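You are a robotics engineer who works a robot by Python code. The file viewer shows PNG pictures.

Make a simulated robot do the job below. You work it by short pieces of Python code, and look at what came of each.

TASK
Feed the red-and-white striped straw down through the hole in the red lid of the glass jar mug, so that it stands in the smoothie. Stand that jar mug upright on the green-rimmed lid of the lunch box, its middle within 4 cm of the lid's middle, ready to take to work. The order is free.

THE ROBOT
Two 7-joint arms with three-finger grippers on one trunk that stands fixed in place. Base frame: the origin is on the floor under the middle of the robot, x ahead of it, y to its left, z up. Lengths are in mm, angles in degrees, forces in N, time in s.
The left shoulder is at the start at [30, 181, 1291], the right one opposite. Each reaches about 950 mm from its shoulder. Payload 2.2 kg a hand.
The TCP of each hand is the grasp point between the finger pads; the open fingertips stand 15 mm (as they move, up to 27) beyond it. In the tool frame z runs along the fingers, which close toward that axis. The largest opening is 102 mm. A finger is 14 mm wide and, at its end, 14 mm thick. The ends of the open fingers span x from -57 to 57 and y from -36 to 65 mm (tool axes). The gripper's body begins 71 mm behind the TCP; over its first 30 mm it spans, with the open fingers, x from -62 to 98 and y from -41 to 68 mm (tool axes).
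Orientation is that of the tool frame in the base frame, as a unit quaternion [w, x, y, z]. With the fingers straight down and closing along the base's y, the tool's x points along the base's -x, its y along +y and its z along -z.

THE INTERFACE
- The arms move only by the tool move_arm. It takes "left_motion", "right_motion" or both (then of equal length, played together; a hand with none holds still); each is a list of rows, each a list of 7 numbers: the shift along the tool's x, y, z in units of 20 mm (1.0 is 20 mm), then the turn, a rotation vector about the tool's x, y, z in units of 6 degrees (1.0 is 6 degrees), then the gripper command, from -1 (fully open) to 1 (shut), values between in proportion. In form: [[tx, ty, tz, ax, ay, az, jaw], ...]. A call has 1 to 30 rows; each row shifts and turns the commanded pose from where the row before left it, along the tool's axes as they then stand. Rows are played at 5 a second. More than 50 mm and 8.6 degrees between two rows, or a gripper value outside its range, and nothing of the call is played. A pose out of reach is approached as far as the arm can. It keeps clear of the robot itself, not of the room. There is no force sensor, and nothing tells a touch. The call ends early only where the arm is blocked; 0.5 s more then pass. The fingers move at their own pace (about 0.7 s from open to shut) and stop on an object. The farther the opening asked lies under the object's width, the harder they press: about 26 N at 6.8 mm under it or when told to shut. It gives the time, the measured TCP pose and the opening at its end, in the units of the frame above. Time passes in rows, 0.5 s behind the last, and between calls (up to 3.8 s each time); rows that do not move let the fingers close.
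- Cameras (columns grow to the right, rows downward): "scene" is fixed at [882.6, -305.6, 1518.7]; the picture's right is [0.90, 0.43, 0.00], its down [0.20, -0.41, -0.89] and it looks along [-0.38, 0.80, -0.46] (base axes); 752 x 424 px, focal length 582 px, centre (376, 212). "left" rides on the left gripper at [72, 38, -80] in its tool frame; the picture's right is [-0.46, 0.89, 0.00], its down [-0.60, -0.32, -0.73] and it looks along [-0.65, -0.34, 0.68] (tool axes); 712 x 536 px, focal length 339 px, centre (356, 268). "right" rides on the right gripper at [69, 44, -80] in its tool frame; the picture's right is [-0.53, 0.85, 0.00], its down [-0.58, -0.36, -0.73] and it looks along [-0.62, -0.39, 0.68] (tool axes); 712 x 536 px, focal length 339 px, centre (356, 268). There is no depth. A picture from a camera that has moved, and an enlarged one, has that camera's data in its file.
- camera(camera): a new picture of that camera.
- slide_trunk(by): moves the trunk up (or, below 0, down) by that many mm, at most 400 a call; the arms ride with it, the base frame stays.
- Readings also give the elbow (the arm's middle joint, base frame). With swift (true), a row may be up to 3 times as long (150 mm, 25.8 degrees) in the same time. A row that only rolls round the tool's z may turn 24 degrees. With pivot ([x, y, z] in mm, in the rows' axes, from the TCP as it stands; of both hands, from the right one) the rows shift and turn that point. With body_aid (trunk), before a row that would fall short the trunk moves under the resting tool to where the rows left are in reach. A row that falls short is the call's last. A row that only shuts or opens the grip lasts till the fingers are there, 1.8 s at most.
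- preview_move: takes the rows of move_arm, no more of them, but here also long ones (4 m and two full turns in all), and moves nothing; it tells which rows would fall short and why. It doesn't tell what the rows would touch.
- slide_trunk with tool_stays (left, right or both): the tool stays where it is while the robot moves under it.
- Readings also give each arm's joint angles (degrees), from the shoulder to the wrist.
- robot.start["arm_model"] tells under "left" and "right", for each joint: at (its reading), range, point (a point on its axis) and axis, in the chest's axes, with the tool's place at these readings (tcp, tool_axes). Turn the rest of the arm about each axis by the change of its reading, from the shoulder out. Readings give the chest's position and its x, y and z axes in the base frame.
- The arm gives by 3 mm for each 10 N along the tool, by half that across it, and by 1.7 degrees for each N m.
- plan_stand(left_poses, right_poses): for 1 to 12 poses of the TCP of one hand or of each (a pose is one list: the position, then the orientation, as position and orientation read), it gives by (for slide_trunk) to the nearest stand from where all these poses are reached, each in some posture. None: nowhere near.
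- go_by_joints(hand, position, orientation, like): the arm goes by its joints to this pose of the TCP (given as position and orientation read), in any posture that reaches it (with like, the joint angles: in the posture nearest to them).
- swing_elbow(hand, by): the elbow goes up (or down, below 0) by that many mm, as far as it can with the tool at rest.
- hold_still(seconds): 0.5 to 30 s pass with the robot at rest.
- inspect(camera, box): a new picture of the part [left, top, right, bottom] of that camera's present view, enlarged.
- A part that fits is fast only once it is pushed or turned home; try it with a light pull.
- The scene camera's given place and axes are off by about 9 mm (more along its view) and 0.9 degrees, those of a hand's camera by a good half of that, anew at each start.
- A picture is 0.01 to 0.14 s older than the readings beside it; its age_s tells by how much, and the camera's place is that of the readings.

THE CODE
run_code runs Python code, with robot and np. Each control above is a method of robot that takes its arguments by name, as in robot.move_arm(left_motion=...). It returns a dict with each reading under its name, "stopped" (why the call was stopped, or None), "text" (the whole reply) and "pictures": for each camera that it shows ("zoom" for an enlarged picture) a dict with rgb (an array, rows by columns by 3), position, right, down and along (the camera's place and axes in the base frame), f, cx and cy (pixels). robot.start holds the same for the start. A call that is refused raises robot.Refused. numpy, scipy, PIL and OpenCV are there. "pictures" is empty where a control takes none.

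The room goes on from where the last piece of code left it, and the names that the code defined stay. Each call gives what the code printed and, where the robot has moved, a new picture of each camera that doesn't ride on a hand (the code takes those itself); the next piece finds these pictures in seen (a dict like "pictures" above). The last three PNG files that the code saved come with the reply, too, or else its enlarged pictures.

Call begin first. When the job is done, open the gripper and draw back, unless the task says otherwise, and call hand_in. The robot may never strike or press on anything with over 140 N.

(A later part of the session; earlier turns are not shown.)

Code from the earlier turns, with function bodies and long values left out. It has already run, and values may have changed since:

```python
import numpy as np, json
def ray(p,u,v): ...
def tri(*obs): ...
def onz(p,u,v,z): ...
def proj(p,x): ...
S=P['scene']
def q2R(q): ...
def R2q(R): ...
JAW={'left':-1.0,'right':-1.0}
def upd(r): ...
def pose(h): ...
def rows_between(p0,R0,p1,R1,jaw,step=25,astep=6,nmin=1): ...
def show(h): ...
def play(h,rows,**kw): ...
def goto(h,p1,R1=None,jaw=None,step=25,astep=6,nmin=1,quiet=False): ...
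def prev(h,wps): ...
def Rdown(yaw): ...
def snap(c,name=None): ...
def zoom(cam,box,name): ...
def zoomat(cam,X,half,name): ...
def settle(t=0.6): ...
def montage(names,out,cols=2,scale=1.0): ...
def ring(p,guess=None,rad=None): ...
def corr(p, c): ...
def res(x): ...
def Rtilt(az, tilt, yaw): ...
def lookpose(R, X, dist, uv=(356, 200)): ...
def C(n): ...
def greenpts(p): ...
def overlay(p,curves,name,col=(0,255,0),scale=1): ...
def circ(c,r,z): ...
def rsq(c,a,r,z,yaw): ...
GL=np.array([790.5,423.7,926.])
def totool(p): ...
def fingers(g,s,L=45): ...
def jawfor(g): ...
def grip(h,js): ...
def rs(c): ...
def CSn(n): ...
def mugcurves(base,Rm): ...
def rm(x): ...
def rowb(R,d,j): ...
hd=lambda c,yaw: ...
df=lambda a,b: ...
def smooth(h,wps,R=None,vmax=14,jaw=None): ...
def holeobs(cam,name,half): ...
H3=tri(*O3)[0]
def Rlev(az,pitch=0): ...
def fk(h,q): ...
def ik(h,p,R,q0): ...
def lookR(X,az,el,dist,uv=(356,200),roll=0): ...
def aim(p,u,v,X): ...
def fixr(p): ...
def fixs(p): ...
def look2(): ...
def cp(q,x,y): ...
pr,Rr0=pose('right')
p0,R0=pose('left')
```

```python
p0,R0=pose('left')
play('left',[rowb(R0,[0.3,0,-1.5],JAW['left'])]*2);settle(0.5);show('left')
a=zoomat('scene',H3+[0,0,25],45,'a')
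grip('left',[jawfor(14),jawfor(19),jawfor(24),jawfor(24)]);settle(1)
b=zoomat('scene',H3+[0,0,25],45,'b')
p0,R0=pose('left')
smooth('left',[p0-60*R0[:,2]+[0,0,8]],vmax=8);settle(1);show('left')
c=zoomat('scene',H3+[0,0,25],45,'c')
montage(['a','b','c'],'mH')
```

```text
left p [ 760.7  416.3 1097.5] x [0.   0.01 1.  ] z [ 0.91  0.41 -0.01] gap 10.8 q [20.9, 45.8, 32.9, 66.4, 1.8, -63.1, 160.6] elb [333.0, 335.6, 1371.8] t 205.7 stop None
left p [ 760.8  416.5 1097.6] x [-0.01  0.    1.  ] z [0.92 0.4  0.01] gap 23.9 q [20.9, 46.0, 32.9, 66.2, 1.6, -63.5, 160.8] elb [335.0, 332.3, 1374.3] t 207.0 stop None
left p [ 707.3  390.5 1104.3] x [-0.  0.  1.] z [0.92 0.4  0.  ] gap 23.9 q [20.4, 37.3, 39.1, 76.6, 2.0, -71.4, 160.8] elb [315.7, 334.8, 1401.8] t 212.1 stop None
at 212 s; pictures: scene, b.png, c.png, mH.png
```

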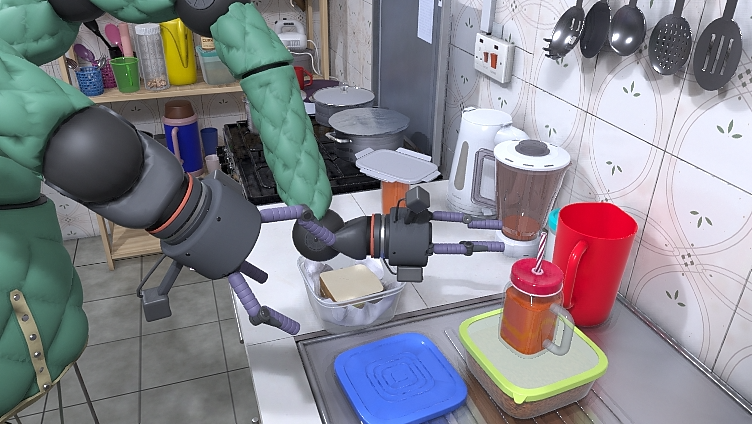

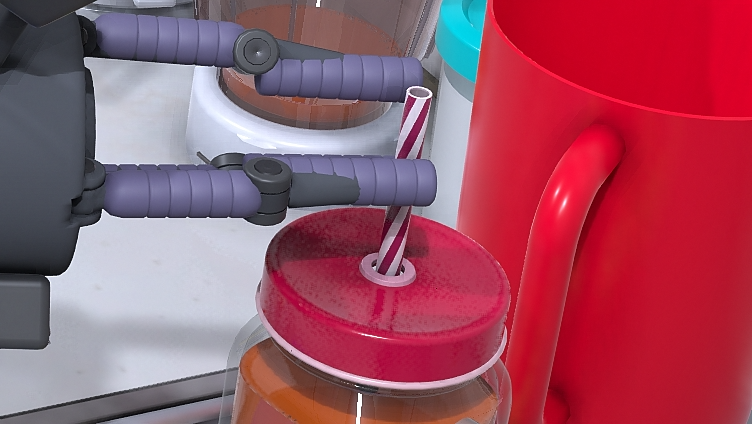

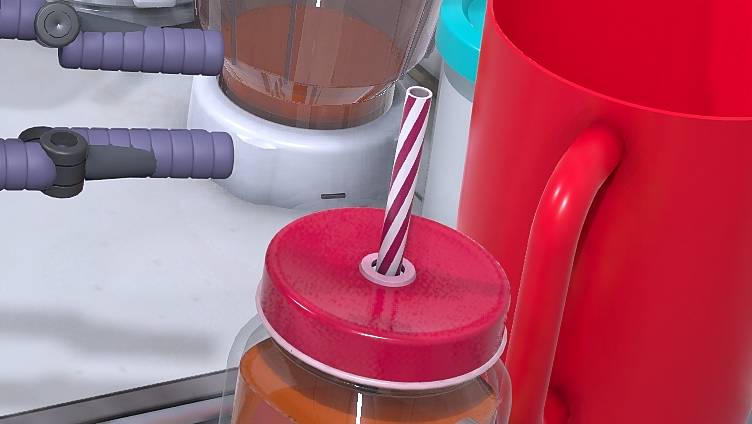

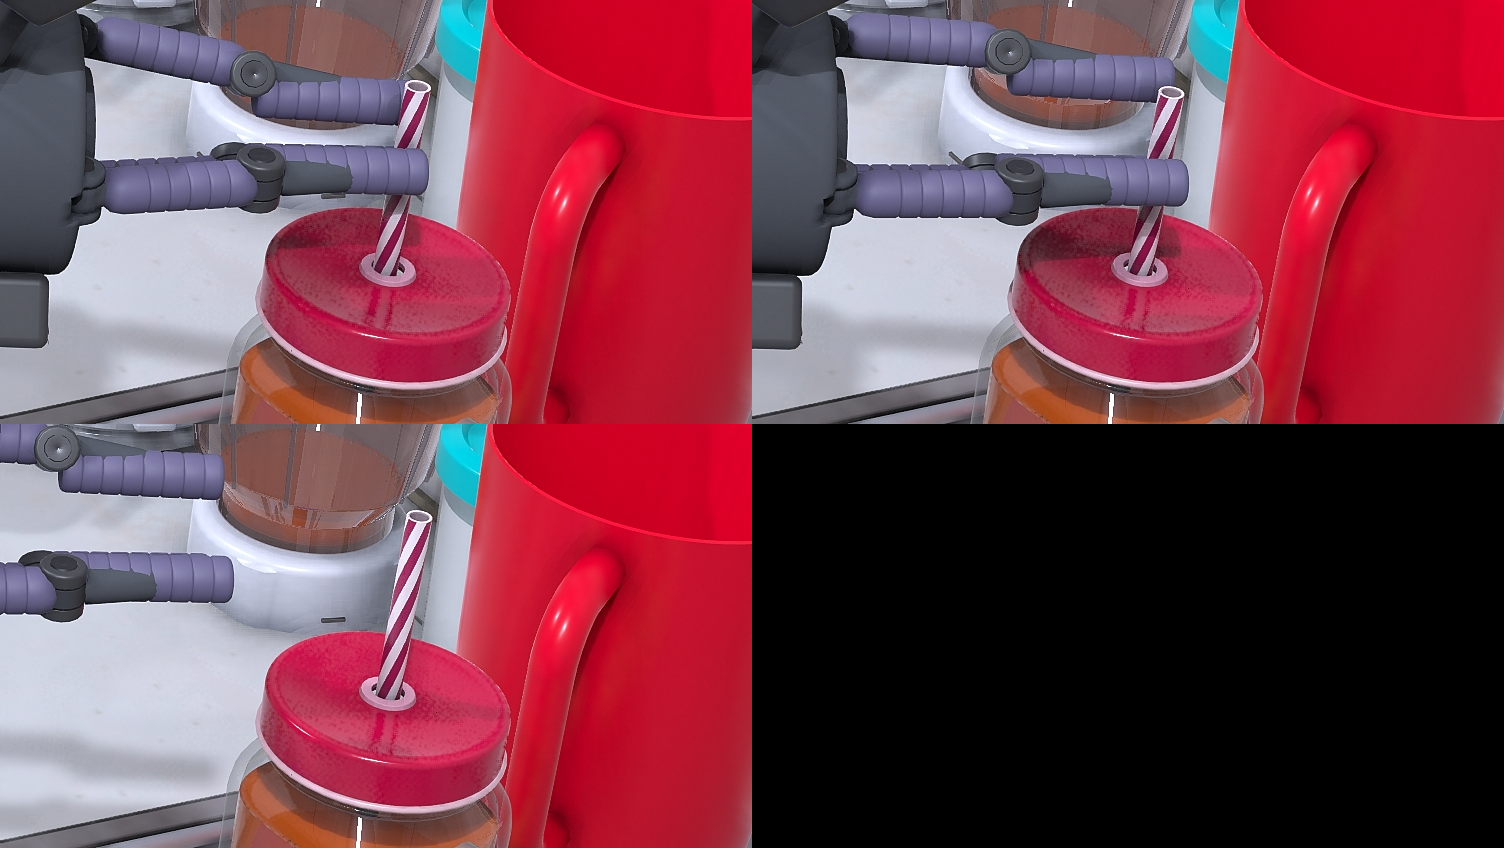

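```python
goto('right',[495,0,1246],Rr0,step=20)
p0,R0=pose('left')
goto('left',[650,370,1300],R0,jaw=-1,step=20);settle(3);show('left')
f=snap('scene','END')
zoomat('scene',H3-[0,0,40],100,'b')
p=zoomat('right',H3-[0,0,40],70,'c')
g=zoomat('scene',H3,36,'SZ')
print('hole pixel now vs measured place',proj(fixs(g),H3))
c=greenpts(f) if False else None
d=np.clip(np.abs(f['rgb'].astype(int)-S['rgb'])*2,0,255).astype(np.uint8)
montage([d,'b','c','SZ'],'mH')
print('mug middle to lid middle, mm',np.linalg.norm(H3[:2]-GL[:2]))
```

```text
right p [ 494.9   -0.3 1245.7] x [ 0.04 -0.81 -0.59] z [ 0.42  0.55 -0.73] gap 99.9 q [-14.3, -5.0, 37.3, 105.4, 33.2, 16.2, -104.2] elb [140.9, -264.2, 1609.3] t 214.1 stop None
left p [ 650.4  370.3 1300.1] x [-0.  0.  1.] z [ 0.92  0.4  -0.  ] gap 99.9 q [12.0, 6.4, 37.5, 98.8, 11.8, -61.5, 154.5] elb [203.3, 316.1, 1555.1] t 216.8 stop None
left p [ 650.4  370.2 1300.1] x [0. 0. 1.] z [0.92 0.4  0.  ] gap 99.9 q [12.0, 6.3, 37.6, 98.9, 11.8, -61.5, 154.5] elb [203.3, 316.1, 1555.1] t 219.8 stop None
hole pixel now vs measured place [406.1 193.6]
mug middle to lid middle, mm 8.106297616642147
at 220 s; pictures: scene, c.png, SZ.png, mH.png
```

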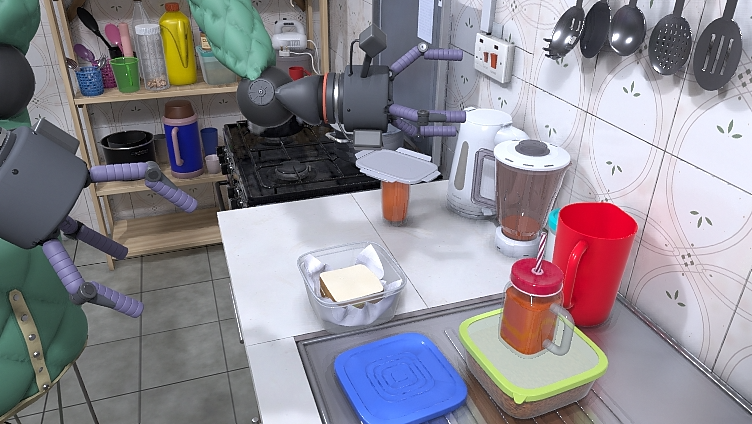

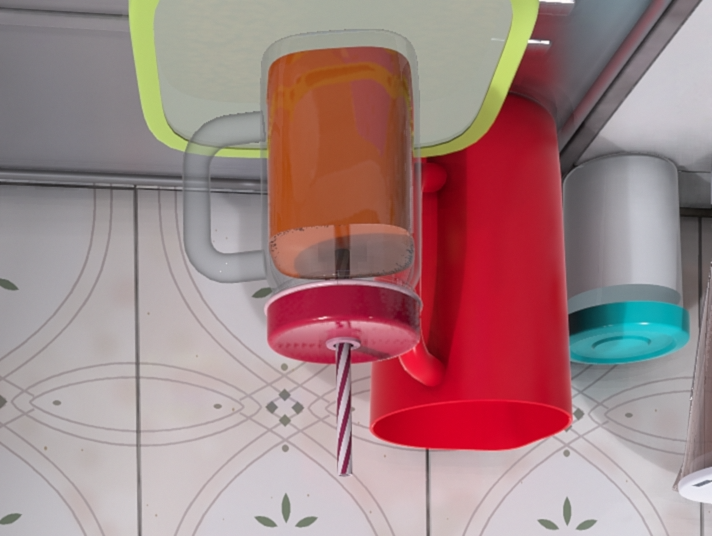

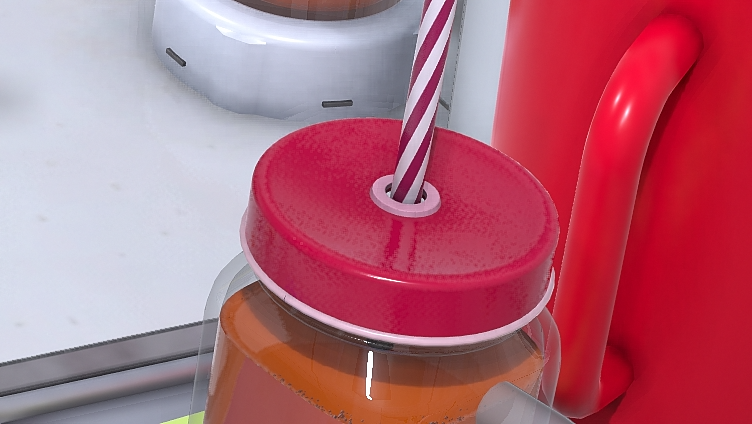

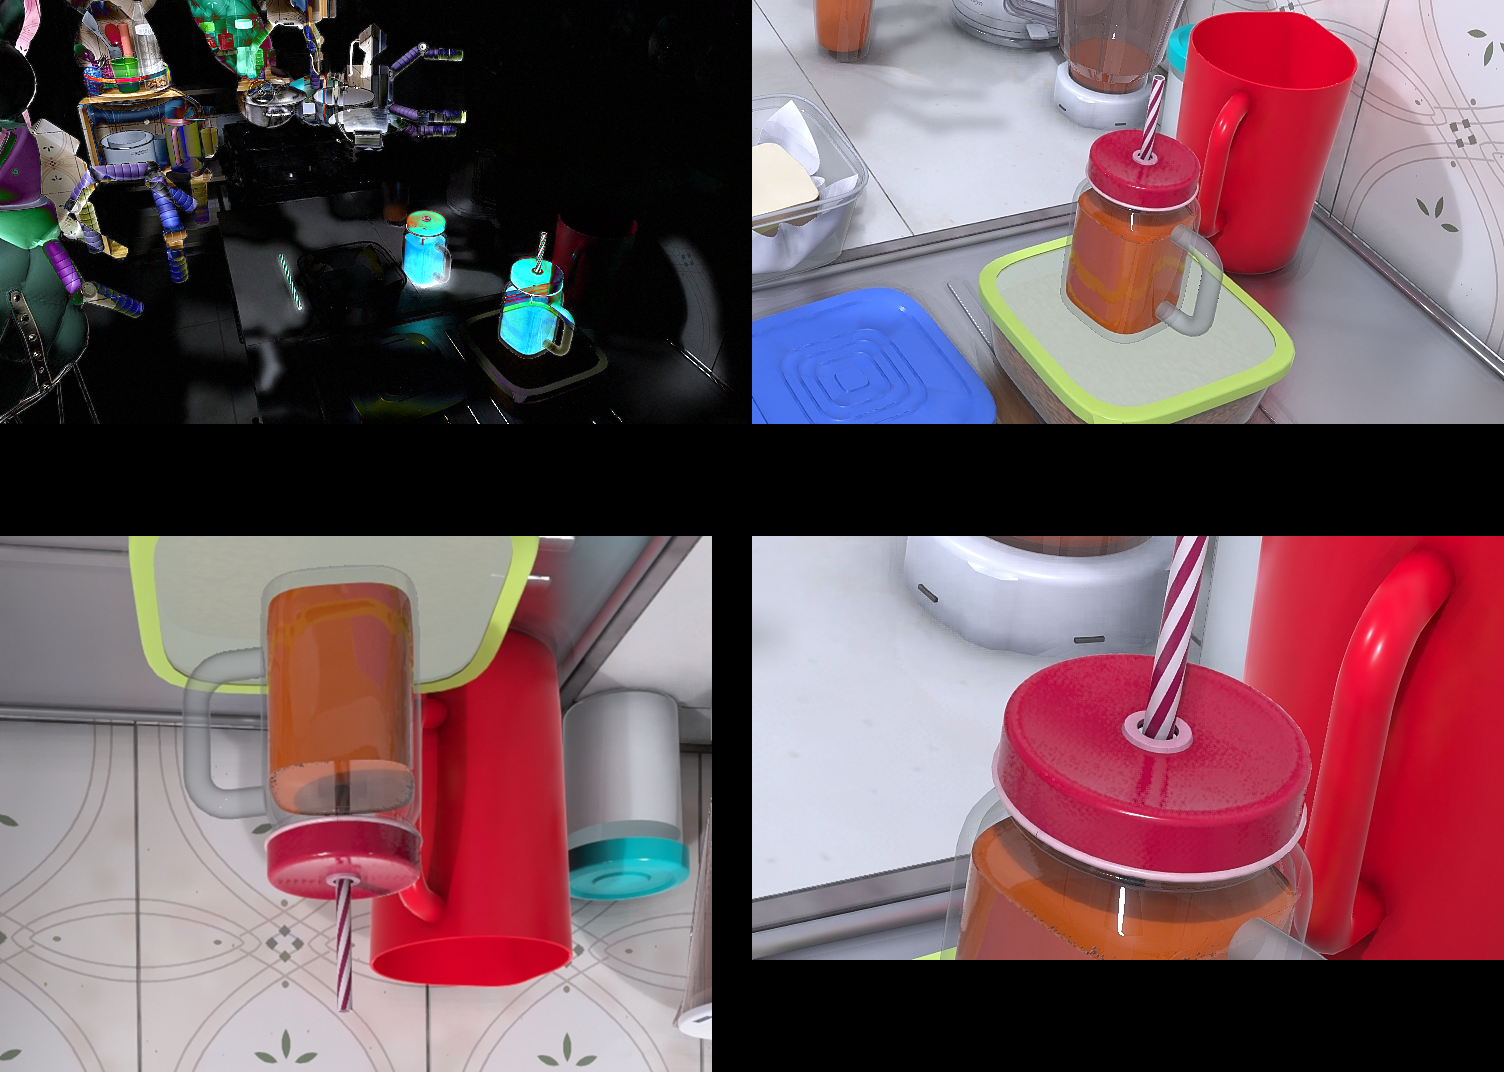

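Request:
hand_in()

```text
Handed in.
```

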